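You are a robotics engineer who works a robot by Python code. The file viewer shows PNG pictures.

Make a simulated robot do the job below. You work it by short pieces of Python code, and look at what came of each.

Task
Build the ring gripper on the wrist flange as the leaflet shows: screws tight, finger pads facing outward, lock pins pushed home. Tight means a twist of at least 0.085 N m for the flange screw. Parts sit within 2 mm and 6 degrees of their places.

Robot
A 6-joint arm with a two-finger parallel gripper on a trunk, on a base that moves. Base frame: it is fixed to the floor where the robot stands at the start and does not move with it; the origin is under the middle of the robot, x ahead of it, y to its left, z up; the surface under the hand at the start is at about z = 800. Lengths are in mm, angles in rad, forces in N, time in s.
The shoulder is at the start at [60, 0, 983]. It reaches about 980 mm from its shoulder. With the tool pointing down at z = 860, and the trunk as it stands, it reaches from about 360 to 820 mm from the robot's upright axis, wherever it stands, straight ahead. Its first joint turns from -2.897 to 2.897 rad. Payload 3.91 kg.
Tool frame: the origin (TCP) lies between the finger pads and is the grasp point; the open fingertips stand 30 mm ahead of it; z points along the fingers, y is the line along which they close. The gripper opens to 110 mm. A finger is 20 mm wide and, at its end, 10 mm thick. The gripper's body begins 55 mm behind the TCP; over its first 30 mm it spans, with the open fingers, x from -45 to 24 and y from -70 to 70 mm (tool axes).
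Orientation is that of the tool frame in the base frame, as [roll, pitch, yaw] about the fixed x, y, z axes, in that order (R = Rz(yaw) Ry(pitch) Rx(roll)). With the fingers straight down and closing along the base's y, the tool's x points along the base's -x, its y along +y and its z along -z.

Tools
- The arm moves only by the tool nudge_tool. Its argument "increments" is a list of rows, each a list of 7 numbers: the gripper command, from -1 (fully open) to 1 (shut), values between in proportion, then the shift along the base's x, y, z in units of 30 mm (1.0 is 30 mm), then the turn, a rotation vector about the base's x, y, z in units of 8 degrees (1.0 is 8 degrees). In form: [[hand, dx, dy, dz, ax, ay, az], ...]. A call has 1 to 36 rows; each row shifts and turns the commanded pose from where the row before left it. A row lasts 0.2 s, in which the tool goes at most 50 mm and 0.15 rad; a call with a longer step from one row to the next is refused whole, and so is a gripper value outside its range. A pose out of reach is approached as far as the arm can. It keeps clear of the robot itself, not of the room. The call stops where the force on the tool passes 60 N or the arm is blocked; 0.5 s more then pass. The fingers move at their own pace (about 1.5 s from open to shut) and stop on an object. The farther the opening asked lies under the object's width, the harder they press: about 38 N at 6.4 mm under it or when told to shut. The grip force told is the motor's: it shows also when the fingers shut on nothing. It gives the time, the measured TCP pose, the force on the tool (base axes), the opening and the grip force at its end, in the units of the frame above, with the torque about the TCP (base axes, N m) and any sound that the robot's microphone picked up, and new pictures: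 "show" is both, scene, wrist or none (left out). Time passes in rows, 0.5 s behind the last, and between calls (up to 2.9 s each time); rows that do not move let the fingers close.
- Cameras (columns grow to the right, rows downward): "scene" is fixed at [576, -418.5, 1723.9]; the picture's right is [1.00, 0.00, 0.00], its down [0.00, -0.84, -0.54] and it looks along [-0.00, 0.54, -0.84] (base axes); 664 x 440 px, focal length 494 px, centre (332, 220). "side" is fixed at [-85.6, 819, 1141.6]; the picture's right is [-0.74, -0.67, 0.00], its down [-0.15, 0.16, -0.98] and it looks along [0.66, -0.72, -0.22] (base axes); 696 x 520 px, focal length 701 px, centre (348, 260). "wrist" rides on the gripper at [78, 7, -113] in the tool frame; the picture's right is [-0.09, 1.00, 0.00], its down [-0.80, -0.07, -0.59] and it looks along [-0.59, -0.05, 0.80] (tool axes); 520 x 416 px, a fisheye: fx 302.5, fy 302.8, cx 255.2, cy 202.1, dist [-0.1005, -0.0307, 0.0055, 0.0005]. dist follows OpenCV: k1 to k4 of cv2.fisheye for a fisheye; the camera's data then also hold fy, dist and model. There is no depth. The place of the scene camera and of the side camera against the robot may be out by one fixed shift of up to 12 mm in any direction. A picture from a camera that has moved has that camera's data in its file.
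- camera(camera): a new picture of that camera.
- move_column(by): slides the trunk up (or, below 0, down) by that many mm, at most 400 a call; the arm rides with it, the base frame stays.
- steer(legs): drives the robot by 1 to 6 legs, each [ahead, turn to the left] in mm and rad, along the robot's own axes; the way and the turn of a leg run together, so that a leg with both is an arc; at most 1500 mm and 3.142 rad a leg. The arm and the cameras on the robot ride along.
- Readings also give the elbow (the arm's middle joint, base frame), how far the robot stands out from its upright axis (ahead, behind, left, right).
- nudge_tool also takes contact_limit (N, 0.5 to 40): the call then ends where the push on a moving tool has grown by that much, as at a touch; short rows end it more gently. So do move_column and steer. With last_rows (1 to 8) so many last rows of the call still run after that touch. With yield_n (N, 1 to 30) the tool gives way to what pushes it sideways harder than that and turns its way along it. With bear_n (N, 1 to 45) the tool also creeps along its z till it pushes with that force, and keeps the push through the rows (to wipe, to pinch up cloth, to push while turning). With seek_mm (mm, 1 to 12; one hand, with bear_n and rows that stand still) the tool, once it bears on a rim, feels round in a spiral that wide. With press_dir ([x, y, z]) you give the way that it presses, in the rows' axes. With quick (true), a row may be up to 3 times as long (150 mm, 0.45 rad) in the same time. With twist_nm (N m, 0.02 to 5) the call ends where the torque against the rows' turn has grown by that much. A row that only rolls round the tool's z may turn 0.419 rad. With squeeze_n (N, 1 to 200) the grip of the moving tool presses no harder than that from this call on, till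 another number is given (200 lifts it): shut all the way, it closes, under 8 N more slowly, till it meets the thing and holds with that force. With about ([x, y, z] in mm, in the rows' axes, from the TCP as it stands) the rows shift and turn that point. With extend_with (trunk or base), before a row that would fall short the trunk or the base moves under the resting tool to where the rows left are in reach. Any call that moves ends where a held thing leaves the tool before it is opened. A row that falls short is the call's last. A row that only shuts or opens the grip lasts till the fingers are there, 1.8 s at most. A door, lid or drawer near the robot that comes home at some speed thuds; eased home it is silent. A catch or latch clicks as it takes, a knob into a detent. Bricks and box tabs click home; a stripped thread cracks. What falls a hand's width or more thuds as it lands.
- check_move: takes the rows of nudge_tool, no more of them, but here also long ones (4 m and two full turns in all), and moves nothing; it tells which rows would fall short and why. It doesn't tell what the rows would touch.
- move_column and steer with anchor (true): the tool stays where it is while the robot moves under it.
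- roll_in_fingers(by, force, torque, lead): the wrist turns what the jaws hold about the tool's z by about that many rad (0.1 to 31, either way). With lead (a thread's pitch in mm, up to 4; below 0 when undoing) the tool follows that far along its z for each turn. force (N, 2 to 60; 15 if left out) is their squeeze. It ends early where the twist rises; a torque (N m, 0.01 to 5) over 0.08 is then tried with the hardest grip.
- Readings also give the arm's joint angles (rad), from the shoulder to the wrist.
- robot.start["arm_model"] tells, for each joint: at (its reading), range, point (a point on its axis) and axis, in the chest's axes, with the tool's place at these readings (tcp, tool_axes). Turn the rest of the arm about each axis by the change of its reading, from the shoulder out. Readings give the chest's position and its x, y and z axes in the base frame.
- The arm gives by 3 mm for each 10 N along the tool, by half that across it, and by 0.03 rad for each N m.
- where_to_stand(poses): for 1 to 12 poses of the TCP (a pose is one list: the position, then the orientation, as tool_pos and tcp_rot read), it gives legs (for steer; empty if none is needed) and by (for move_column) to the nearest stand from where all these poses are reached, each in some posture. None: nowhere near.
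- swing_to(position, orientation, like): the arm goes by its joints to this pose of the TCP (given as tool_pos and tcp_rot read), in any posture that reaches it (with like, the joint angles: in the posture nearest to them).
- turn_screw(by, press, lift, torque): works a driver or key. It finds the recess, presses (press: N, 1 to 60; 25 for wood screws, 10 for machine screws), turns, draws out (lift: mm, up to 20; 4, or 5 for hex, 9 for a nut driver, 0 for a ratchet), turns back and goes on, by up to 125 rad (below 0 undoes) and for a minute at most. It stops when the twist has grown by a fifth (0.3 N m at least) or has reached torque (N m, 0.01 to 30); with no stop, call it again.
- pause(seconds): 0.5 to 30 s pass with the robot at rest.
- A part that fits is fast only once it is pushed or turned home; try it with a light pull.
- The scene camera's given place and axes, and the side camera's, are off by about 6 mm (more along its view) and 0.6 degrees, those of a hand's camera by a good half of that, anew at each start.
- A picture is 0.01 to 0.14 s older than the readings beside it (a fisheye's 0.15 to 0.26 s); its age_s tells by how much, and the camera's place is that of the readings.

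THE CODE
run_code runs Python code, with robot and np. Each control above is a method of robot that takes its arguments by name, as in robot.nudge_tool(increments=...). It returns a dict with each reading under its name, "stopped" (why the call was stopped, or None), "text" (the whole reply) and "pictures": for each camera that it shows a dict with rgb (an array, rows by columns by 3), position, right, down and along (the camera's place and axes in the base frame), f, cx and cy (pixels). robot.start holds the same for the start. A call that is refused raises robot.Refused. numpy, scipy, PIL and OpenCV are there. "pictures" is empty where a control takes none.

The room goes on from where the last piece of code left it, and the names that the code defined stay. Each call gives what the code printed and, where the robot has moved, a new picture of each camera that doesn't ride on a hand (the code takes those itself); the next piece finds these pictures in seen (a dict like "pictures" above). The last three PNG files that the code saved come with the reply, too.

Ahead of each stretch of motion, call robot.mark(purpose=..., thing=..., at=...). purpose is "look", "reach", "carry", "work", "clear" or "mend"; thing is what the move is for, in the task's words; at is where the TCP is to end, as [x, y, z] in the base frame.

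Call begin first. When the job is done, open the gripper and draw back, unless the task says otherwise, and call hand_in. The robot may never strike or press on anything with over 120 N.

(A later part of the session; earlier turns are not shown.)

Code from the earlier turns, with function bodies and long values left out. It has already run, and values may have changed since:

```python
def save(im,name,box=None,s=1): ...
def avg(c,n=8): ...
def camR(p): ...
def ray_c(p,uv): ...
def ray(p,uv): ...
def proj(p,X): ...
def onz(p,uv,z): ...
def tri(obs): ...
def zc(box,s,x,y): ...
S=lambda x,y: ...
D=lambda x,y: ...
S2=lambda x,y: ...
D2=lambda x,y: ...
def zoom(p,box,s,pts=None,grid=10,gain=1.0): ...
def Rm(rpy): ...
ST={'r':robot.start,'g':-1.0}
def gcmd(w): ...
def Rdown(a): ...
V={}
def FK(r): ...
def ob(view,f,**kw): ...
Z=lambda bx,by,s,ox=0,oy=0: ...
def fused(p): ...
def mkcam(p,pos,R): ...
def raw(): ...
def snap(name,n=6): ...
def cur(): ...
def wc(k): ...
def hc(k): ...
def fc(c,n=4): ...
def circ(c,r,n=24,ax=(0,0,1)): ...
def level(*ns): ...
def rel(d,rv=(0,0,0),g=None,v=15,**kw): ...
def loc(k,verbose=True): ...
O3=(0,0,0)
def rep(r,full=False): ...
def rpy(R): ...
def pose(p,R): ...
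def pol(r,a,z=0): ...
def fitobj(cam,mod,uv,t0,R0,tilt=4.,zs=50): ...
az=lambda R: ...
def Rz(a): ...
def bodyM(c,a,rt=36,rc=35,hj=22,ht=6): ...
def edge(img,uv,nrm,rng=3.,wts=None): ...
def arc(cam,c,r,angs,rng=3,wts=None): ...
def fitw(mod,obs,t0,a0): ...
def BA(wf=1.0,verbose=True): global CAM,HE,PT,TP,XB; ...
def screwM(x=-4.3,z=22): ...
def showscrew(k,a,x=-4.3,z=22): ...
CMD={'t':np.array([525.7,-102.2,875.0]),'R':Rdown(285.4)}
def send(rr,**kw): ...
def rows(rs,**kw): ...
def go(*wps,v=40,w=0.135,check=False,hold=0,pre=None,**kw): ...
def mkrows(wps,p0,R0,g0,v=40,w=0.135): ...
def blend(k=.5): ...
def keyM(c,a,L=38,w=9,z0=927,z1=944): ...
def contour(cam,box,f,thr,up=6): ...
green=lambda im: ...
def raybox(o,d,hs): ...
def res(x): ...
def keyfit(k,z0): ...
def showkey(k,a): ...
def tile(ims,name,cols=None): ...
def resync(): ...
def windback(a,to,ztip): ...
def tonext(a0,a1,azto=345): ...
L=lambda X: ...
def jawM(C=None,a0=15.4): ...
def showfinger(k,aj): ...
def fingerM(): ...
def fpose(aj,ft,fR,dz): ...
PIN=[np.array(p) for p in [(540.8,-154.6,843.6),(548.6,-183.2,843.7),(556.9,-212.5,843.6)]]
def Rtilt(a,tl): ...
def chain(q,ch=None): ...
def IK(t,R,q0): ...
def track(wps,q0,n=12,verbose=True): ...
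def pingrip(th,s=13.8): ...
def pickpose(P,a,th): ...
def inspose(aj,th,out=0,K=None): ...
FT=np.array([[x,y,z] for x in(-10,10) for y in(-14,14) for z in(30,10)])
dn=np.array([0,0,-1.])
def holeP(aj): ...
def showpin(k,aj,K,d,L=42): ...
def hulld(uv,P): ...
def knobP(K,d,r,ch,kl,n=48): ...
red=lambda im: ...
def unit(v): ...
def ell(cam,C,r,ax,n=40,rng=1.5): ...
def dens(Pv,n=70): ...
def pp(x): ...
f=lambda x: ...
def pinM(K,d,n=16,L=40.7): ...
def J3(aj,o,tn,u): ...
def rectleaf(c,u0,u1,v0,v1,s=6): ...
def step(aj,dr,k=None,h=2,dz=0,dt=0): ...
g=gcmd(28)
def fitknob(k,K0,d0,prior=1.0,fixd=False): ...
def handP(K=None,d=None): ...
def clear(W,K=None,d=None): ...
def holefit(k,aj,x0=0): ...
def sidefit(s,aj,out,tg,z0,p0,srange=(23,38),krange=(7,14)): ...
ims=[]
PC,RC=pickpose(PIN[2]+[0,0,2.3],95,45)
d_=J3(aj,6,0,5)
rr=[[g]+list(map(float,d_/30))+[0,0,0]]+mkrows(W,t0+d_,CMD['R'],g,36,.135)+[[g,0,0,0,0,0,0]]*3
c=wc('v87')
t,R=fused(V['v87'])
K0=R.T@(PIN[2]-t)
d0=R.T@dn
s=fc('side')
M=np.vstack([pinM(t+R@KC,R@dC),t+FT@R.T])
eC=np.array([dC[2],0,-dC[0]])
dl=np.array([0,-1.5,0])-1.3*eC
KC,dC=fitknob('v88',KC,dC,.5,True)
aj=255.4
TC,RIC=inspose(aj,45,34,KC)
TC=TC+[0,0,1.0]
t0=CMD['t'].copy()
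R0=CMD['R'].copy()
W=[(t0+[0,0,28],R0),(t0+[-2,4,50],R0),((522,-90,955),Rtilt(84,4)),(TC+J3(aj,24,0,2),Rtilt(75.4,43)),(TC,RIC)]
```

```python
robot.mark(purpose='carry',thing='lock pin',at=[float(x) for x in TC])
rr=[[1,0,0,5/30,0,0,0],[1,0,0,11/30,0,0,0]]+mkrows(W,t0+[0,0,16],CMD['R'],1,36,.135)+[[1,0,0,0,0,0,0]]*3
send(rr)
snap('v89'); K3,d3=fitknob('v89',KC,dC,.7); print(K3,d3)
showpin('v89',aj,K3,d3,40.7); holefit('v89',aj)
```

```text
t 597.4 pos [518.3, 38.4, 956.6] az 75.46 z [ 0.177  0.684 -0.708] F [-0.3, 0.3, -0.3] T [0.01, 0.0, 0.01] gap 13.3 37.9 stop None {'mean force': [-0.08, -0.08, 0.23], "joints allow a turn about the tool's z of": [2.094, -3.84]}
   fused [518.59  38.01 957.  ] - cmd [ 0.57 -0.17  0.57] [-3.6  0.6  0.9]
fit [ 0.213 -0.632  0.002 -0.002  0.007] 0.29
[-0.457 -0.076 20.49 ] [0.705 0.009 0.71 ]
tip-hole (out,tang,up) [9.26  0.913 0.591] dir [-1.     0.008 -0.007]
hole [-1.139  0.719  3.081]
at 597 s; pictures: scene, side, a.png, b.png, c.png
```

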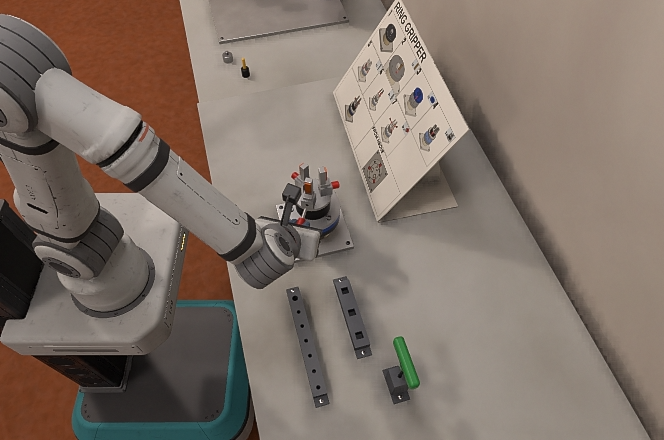

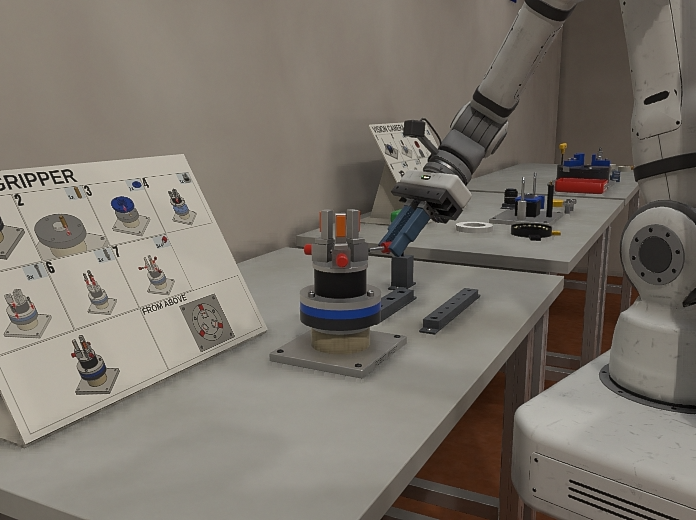

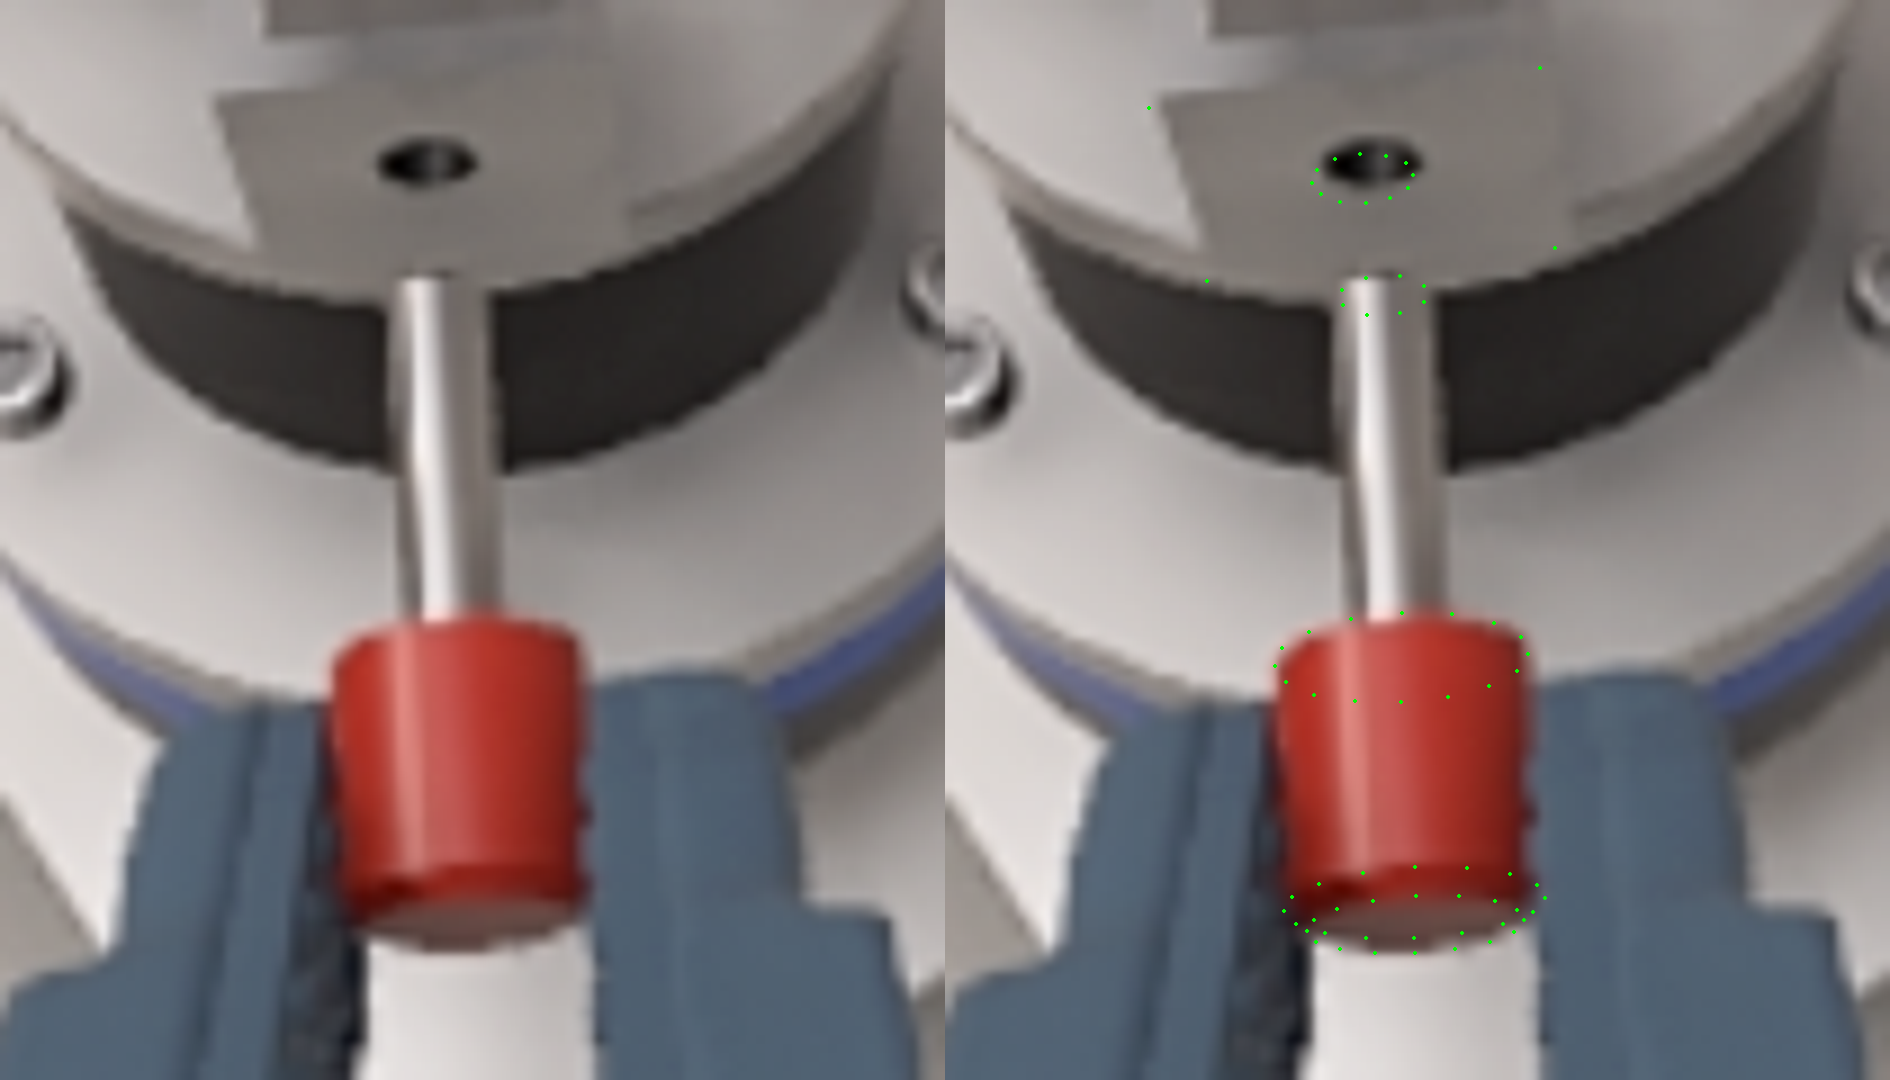

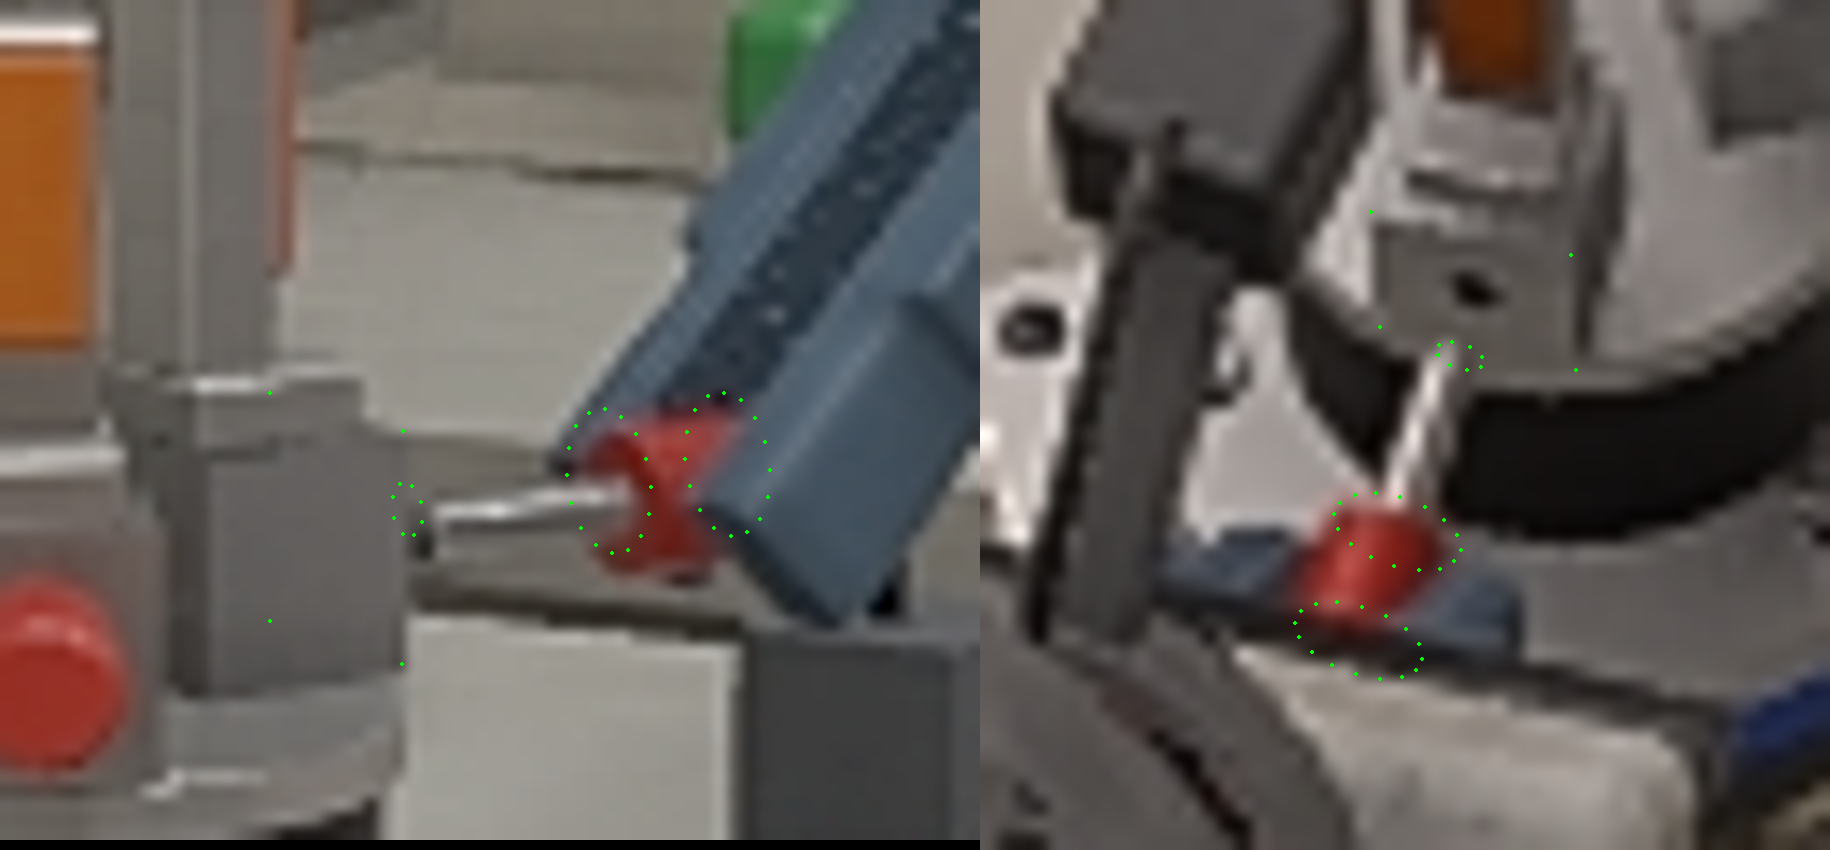

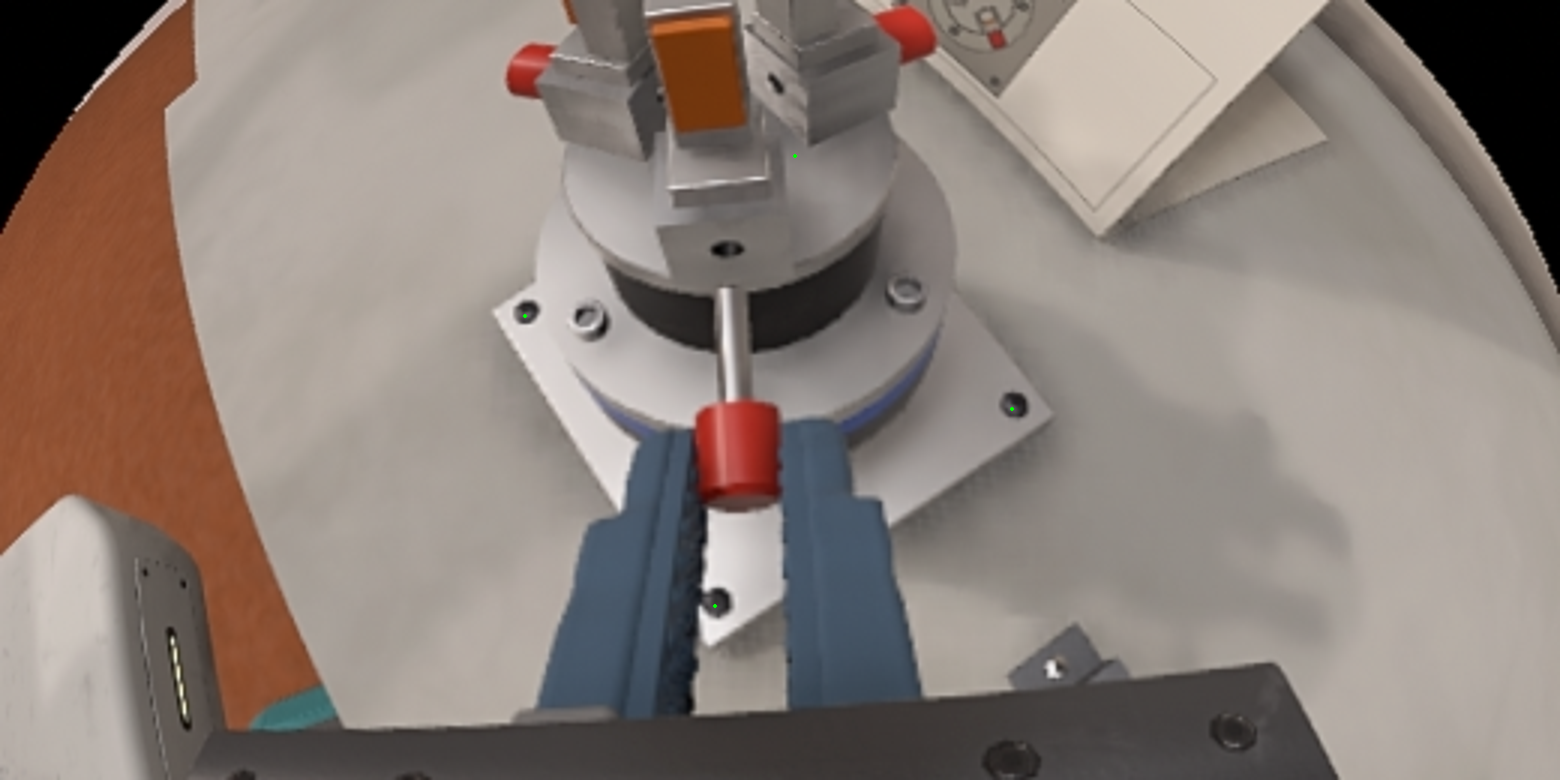

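```python
robot.mark(purpose='work',thing='lock pin',at=[float(x) for x in CMD['t']+J3(aj,-34,0,1.4)])
rows([(1,J3(aj,-4,0,1.1)),(1,J3(aj,-2.2,0,.3)),(1,J3(aj,-.6,0,0)),(1,O3),(1,O3)])
showpin('v90',aj,K3,d3,40.7); holefit('v90',aj)
s=fc('side',12)
Ml=np.vstack([pinM(holeP(aj)+J3(aj,43.3,0,0),-pol(1,aj))]+[circ(holeP(aj)+J3(aj,o,0,0),2.95,10,pol(1,aj)) for o in(13,20)])
bx2=(352,234,397,262)
tile([zoom(s,bx2,21,gain=1.3),zoom(s,bx2,21,proj(s,Ml),gain=1.3)],'c.png')
```

```text
t 598.5 pos [519.8, 44.6, 957.1] az 75.46 z [ 0.177  0.684 -0.708] F [0.1, 0.2, -0.1] T [0.02, 0.01, -0.02] gap 13.3 38.0 stop None {'mean force': [-0.11, 0.05, -0.3], "joints allow a turn about the tool's z of": [2.094, -3.84]}
   fused [520.35  44.45 957.58] - cmd [ 0.62 -0.3  -0.25] [-3.4  1.7  1.5]
tip-hole (out,tang,up) [2.58  0.941 1.165] dir [-1.     0.007 -0.007]
hole [-0.705  0.13   2.934]
at 599 s; pictures: scene, side, a.png, b.png, c.png
```

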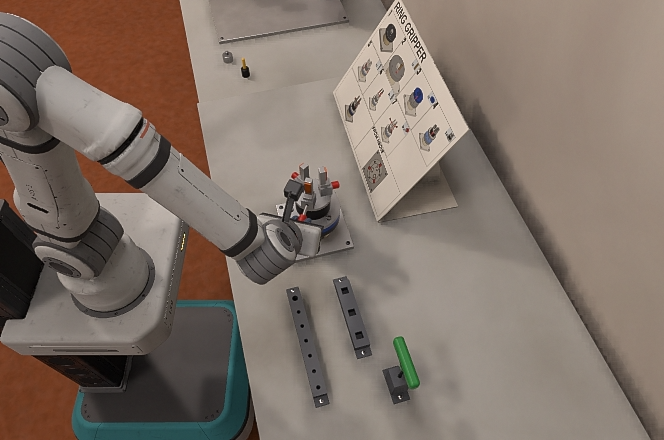

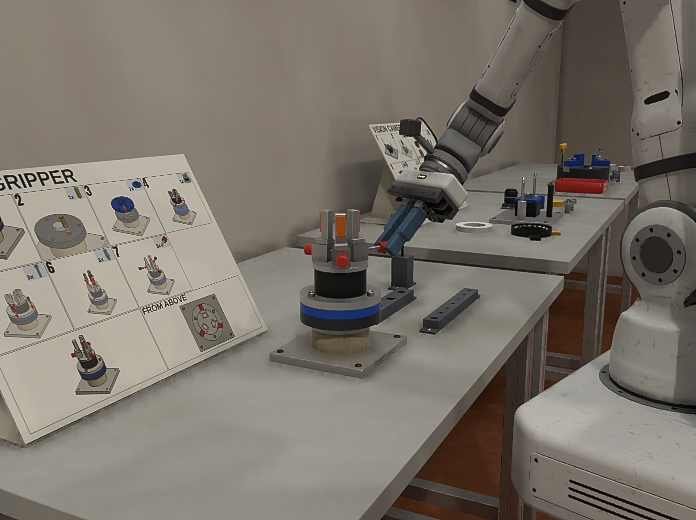

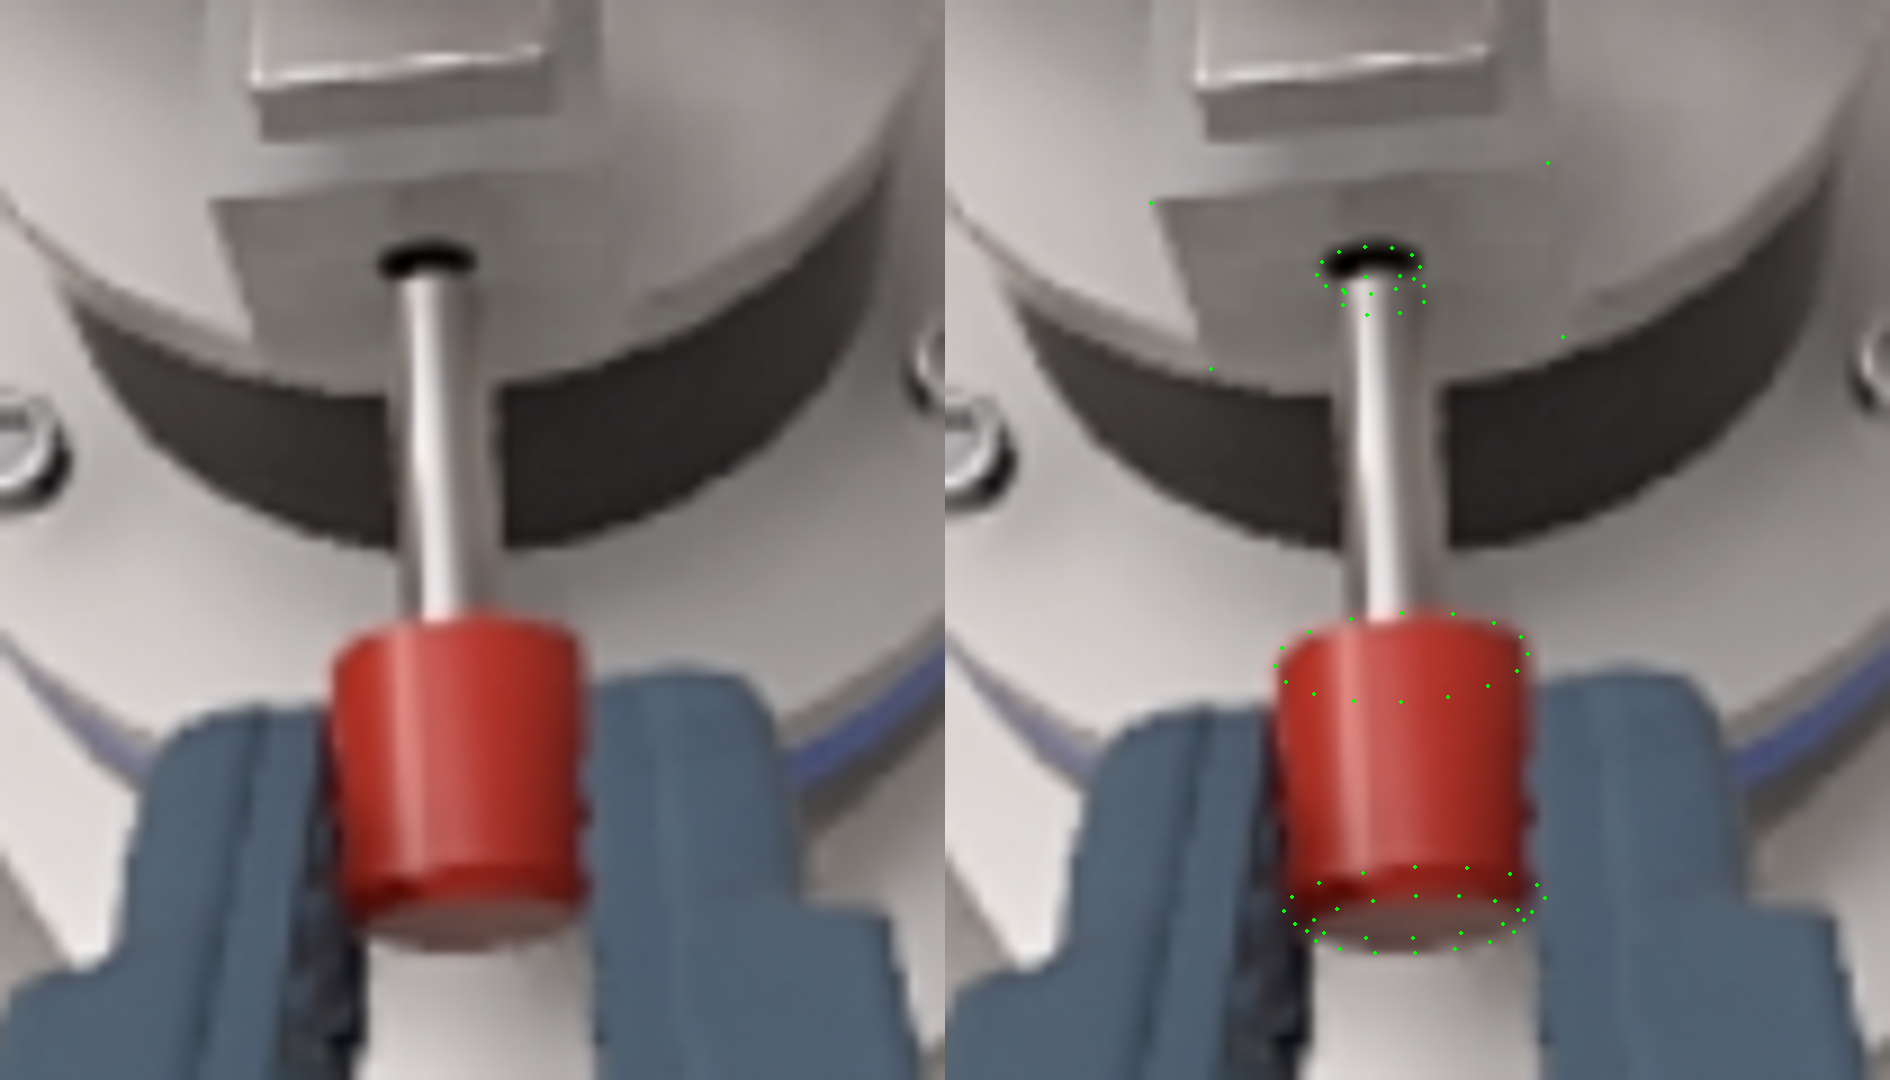

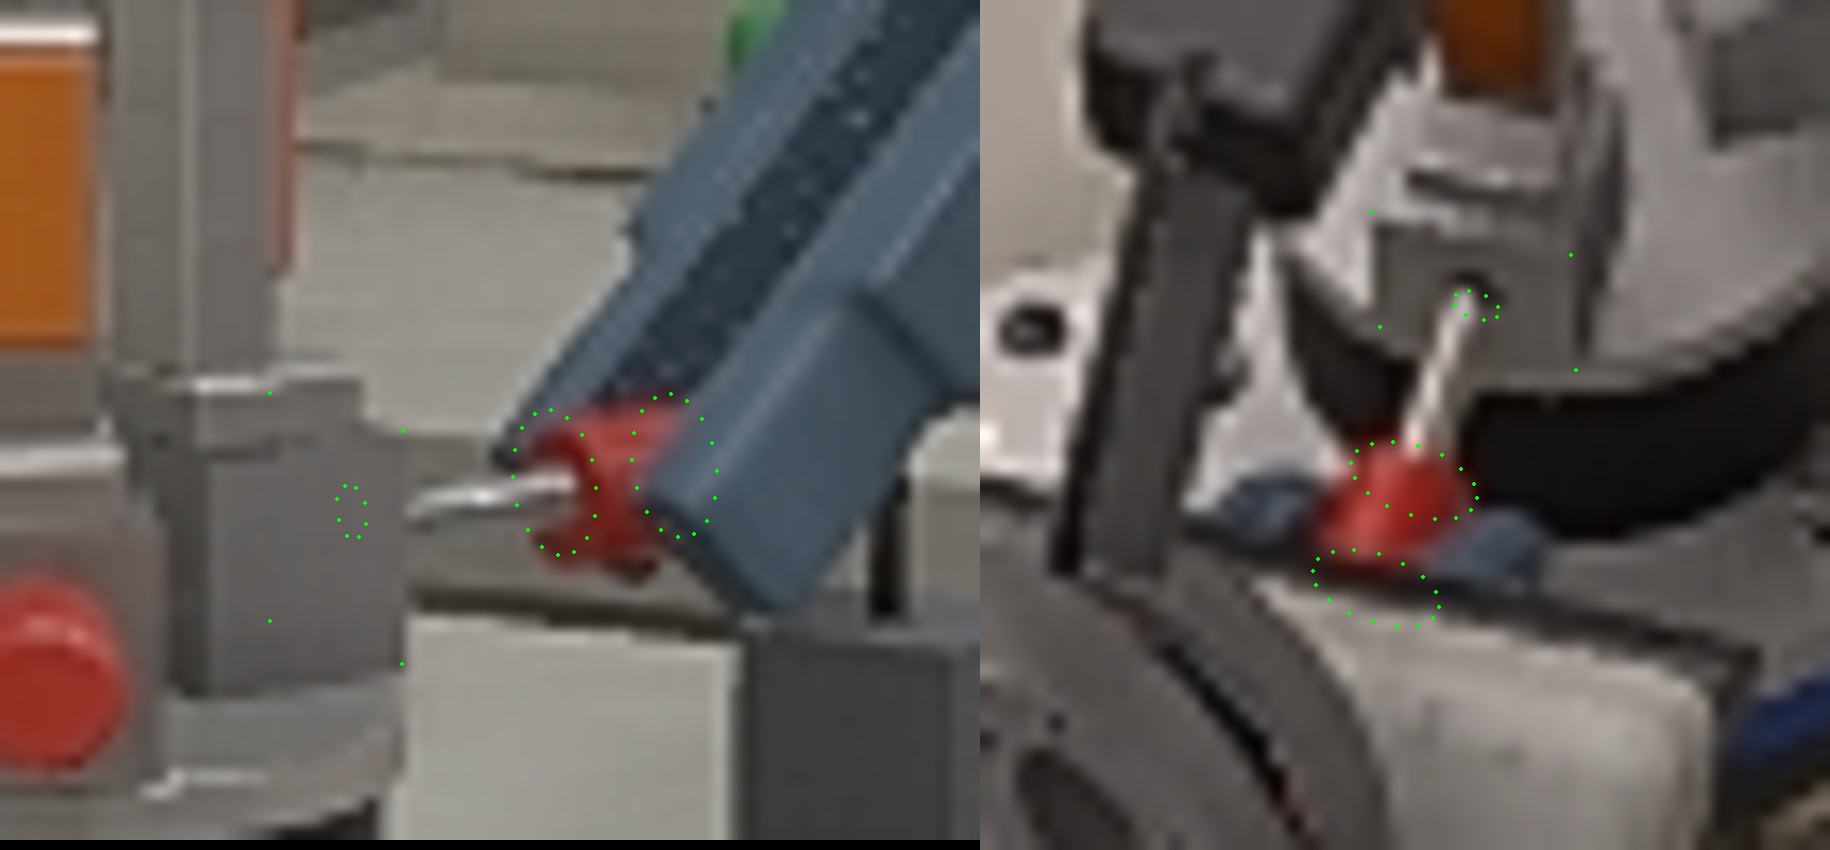

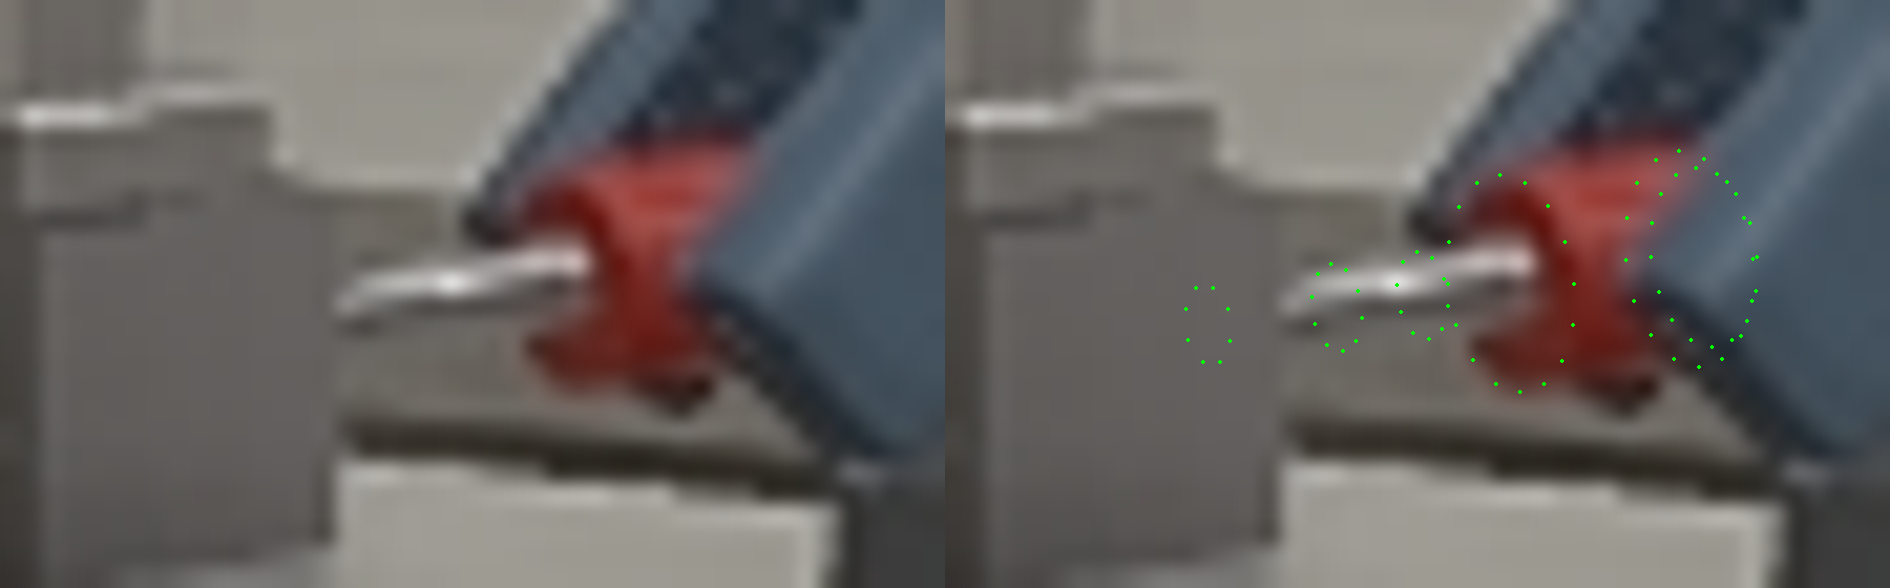

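```python
r=rows([(1,J3(aj,-1.5,-.5,.1))]+[(1,J3(aj,-2,0,0))]*2+[(1,J3(aj,-3.5,0,0))]*5+[(1,J3(aj,-2.5,0,0))]*3+[(1,O3)]*3,contact_limit=13)
print(Rz(aj).T@np.array(r.get('mean force',r['contact_force'])),Rz(aj).T@np.array(r['wrist_torque']))
showpin('v91',aj,K3,d3,40.7)
```

```text
t 601.5 pos [526.1, 70.1, 958.4] az 75.11 z [ 0.18   0.683 -0.708] F [-3.2, -8.3, -0.3] T [-0.14, 0.05, 0.0] gap 13.3 38.0 stop None {'mean force': [-3.38, -7.79, -1.19], "joints allow a turn about the tool's z of": [2.094, -3.84]}
   fused [525.99  70.54 958.74] - cmd [-0.94 -3.86  0.81] [-1.2  1.9 -1.8]
[ 8.39  -1.307 -1.19 ] [-0.013 -0.148  0.   ]
tip-hole (out,tang,up) [-24.114  -0.008   2.44 ] dir [-1.     0.011 -0.005]
at 602 s; pictures: scene, side, a.png, b.png, c.png
```

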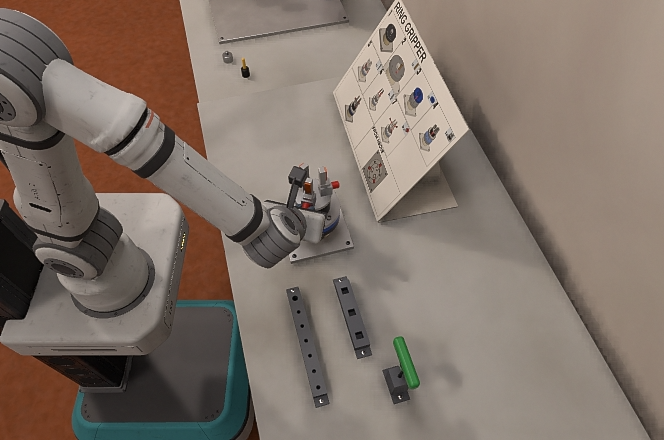

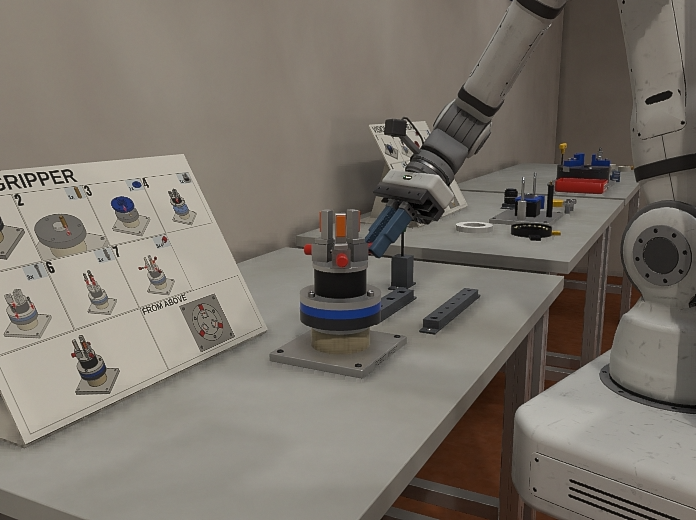

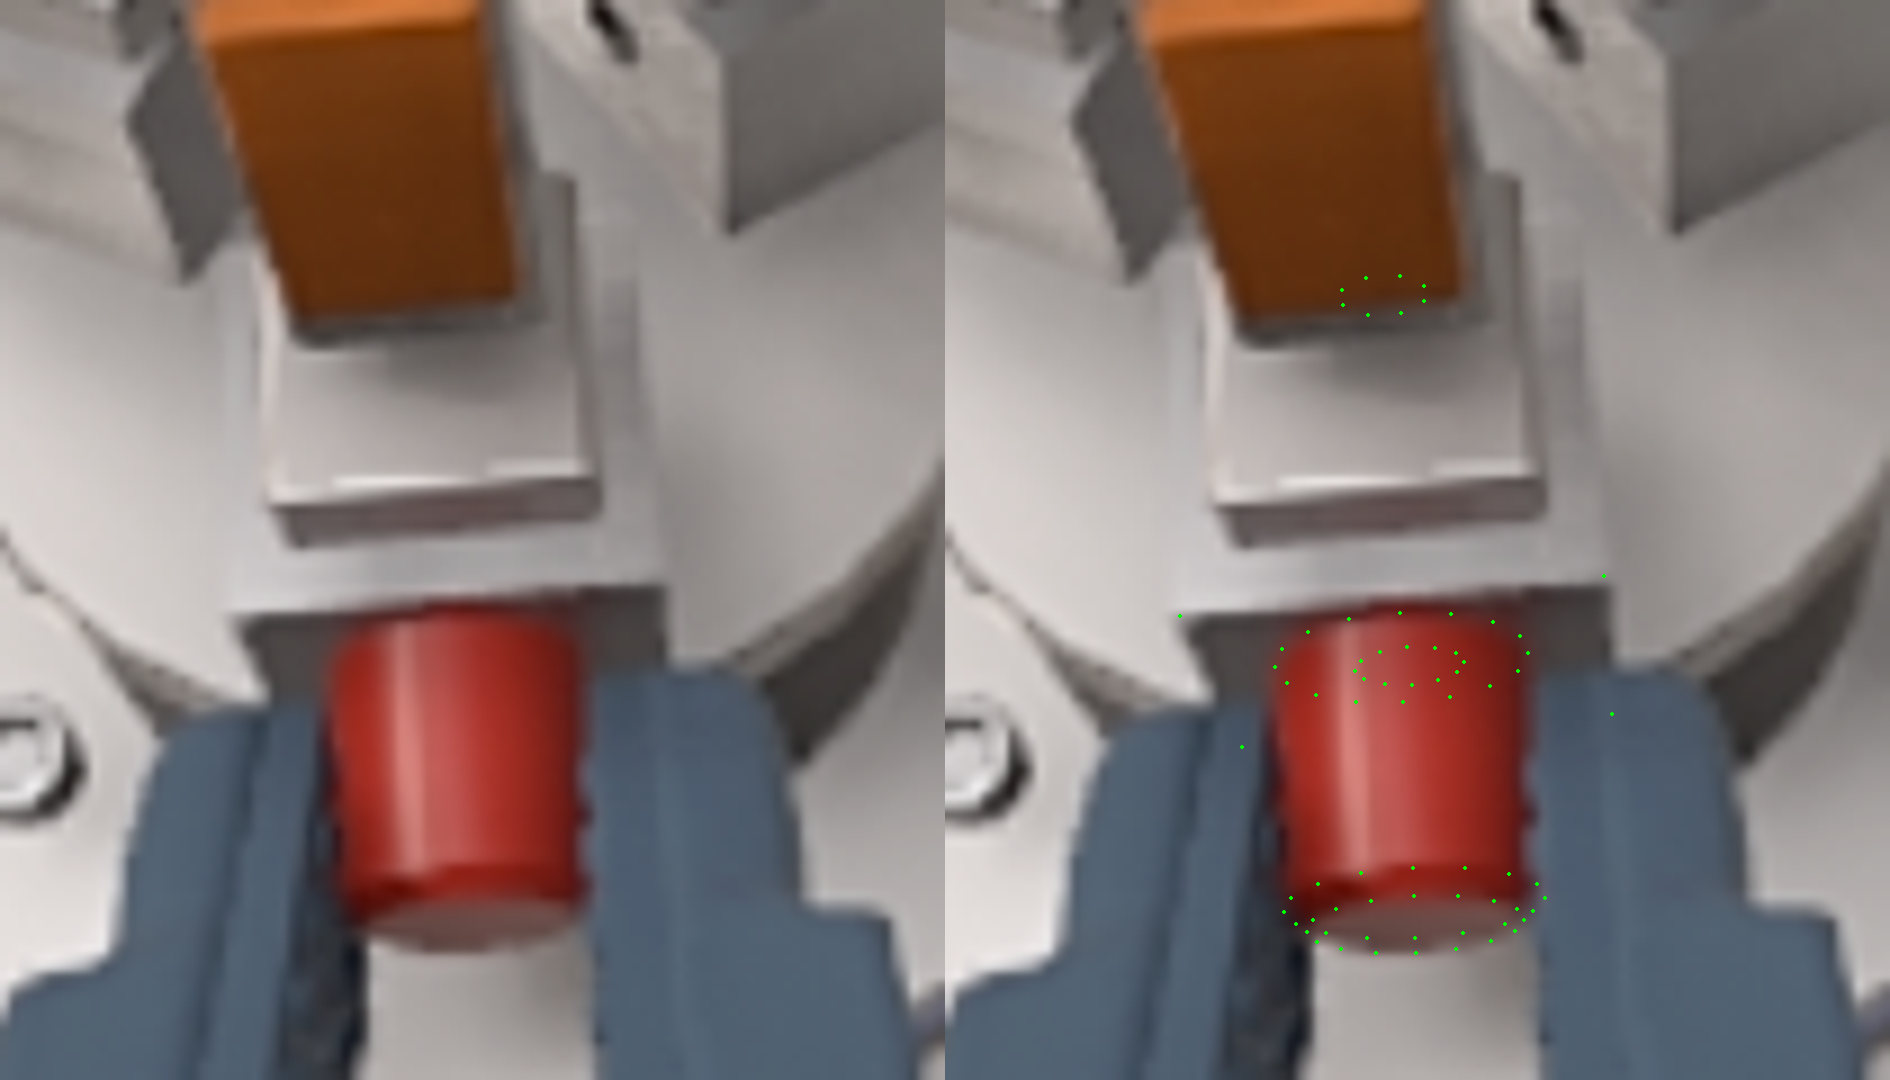

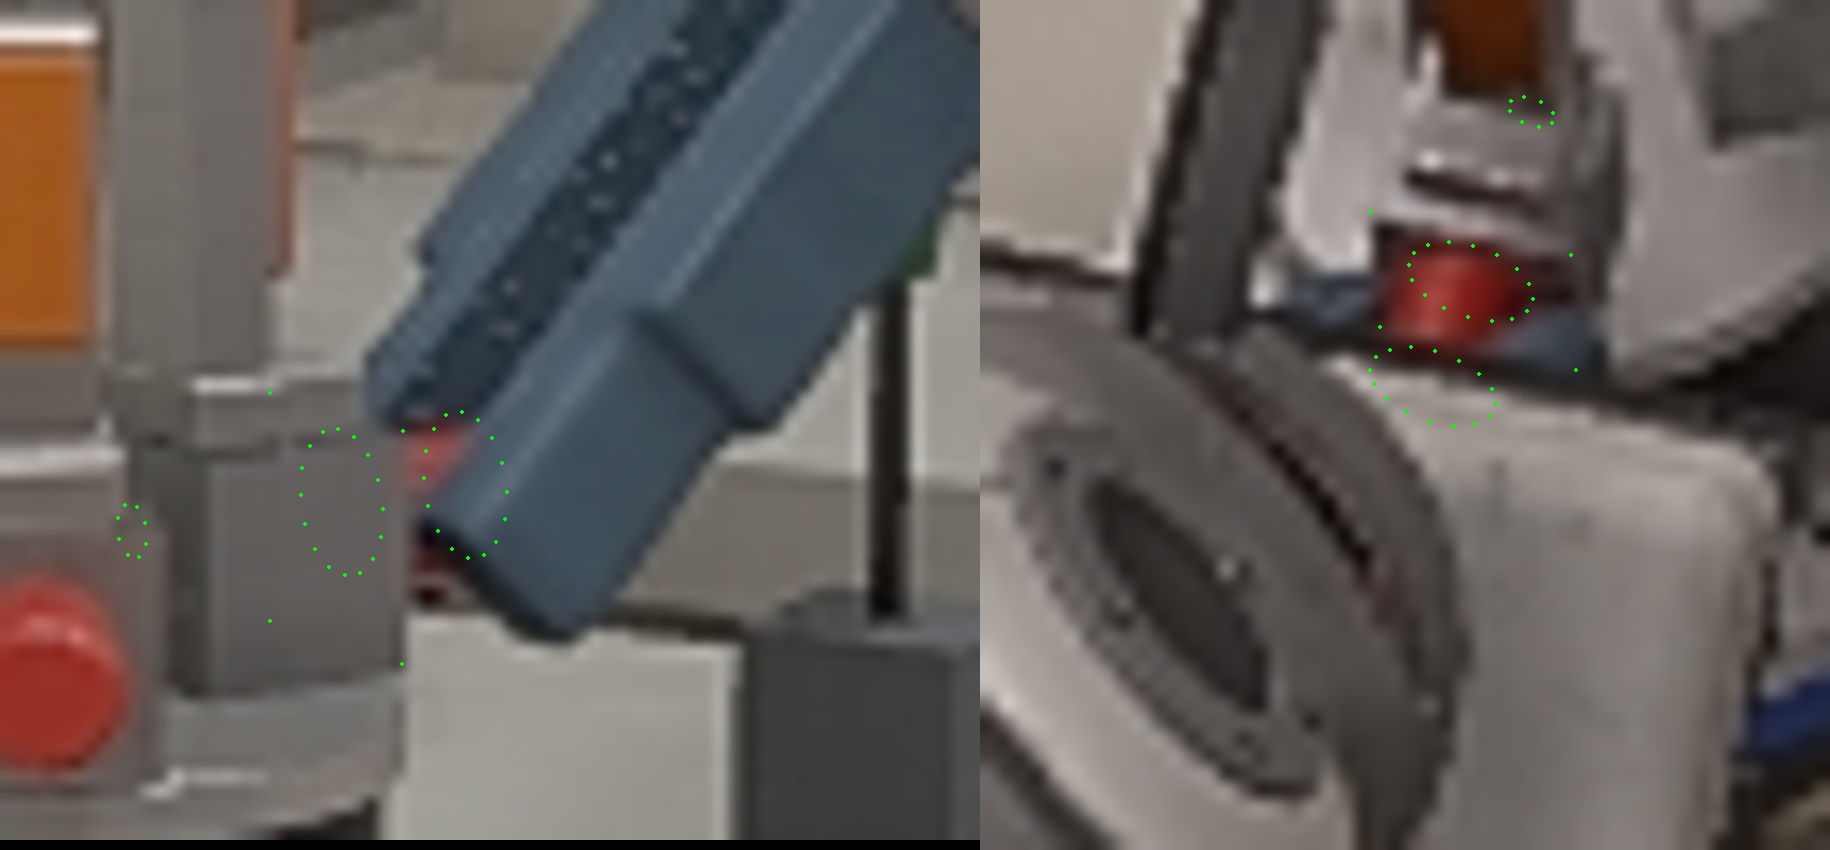

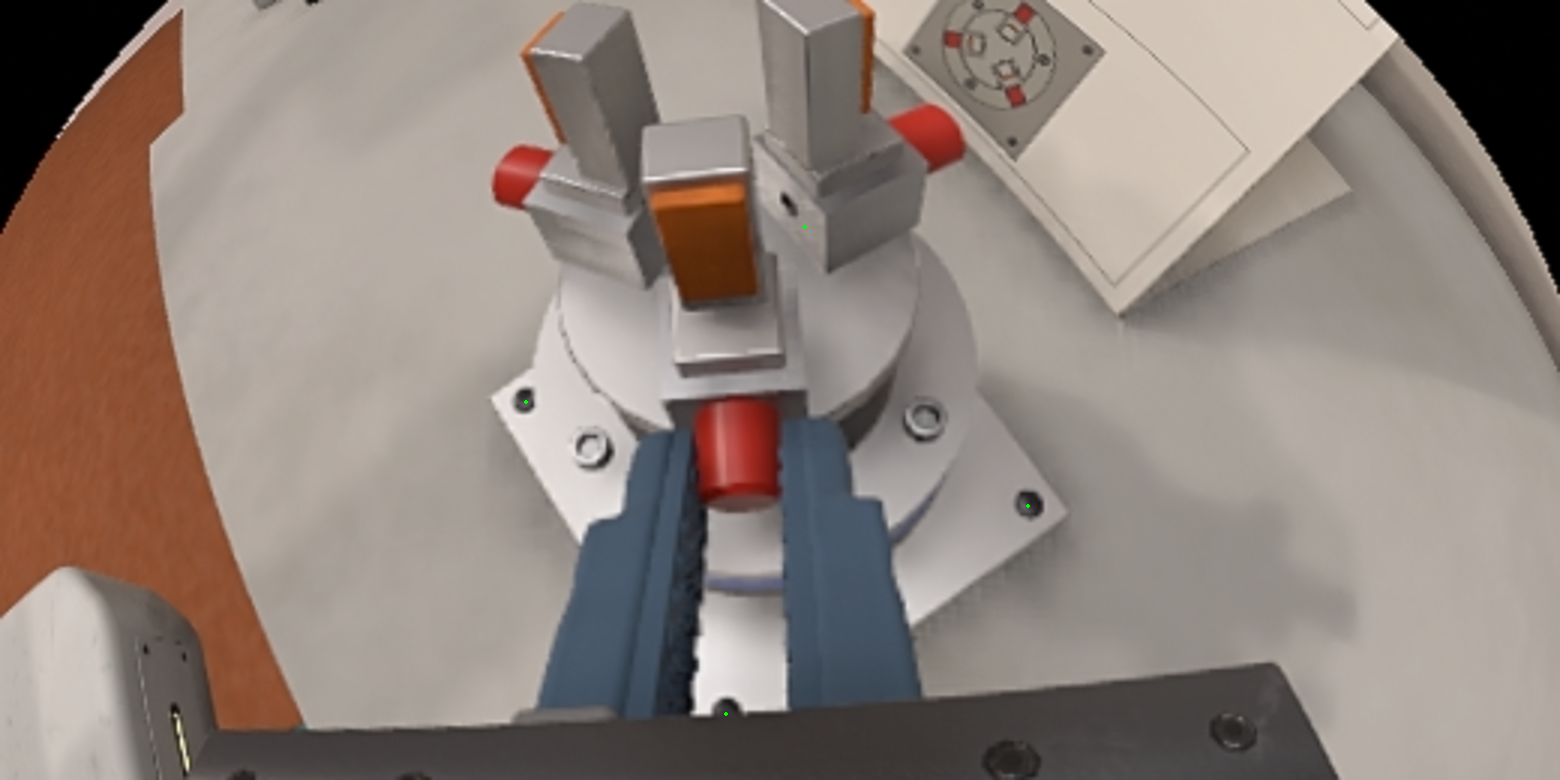

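```python
TE=CMD['t']+J3(aj,85,0,85)
robot.mark(purpose='clear',thing='lock pin',at=[float(x) for x in TE])
rows([(1,J3(aj,2.3,-.2,0)),(1,O3),(g,O3),(g,O3)])
snap('v92'); tile([zoom(V['v91'],(215,100,280,180),9,gain=1.2),zoom(V['v92'],(215,100,280,180),9,gain=1.2)],'a.png')
```

```text
t 602.6 pos [525.8, 72.8, 958.4] az 75.23 z [ 0.18   0.684 -0.707] F [1.1, 0.5, 0.6] T [-0.04, -0.02, 0.0] gap 28.6 0.0 stop None {'mean force': [-0.04, -0.85, -0.27], "joints allow a turn about the tool's z of": [2.094, -3.84]}
   fused [525.91  71.54 958.52] - cmd [-0.25 -0.68  0.59] [ 0.3  0.6 -2.2]
at 603 s; pictures: scene, side, a.png
```

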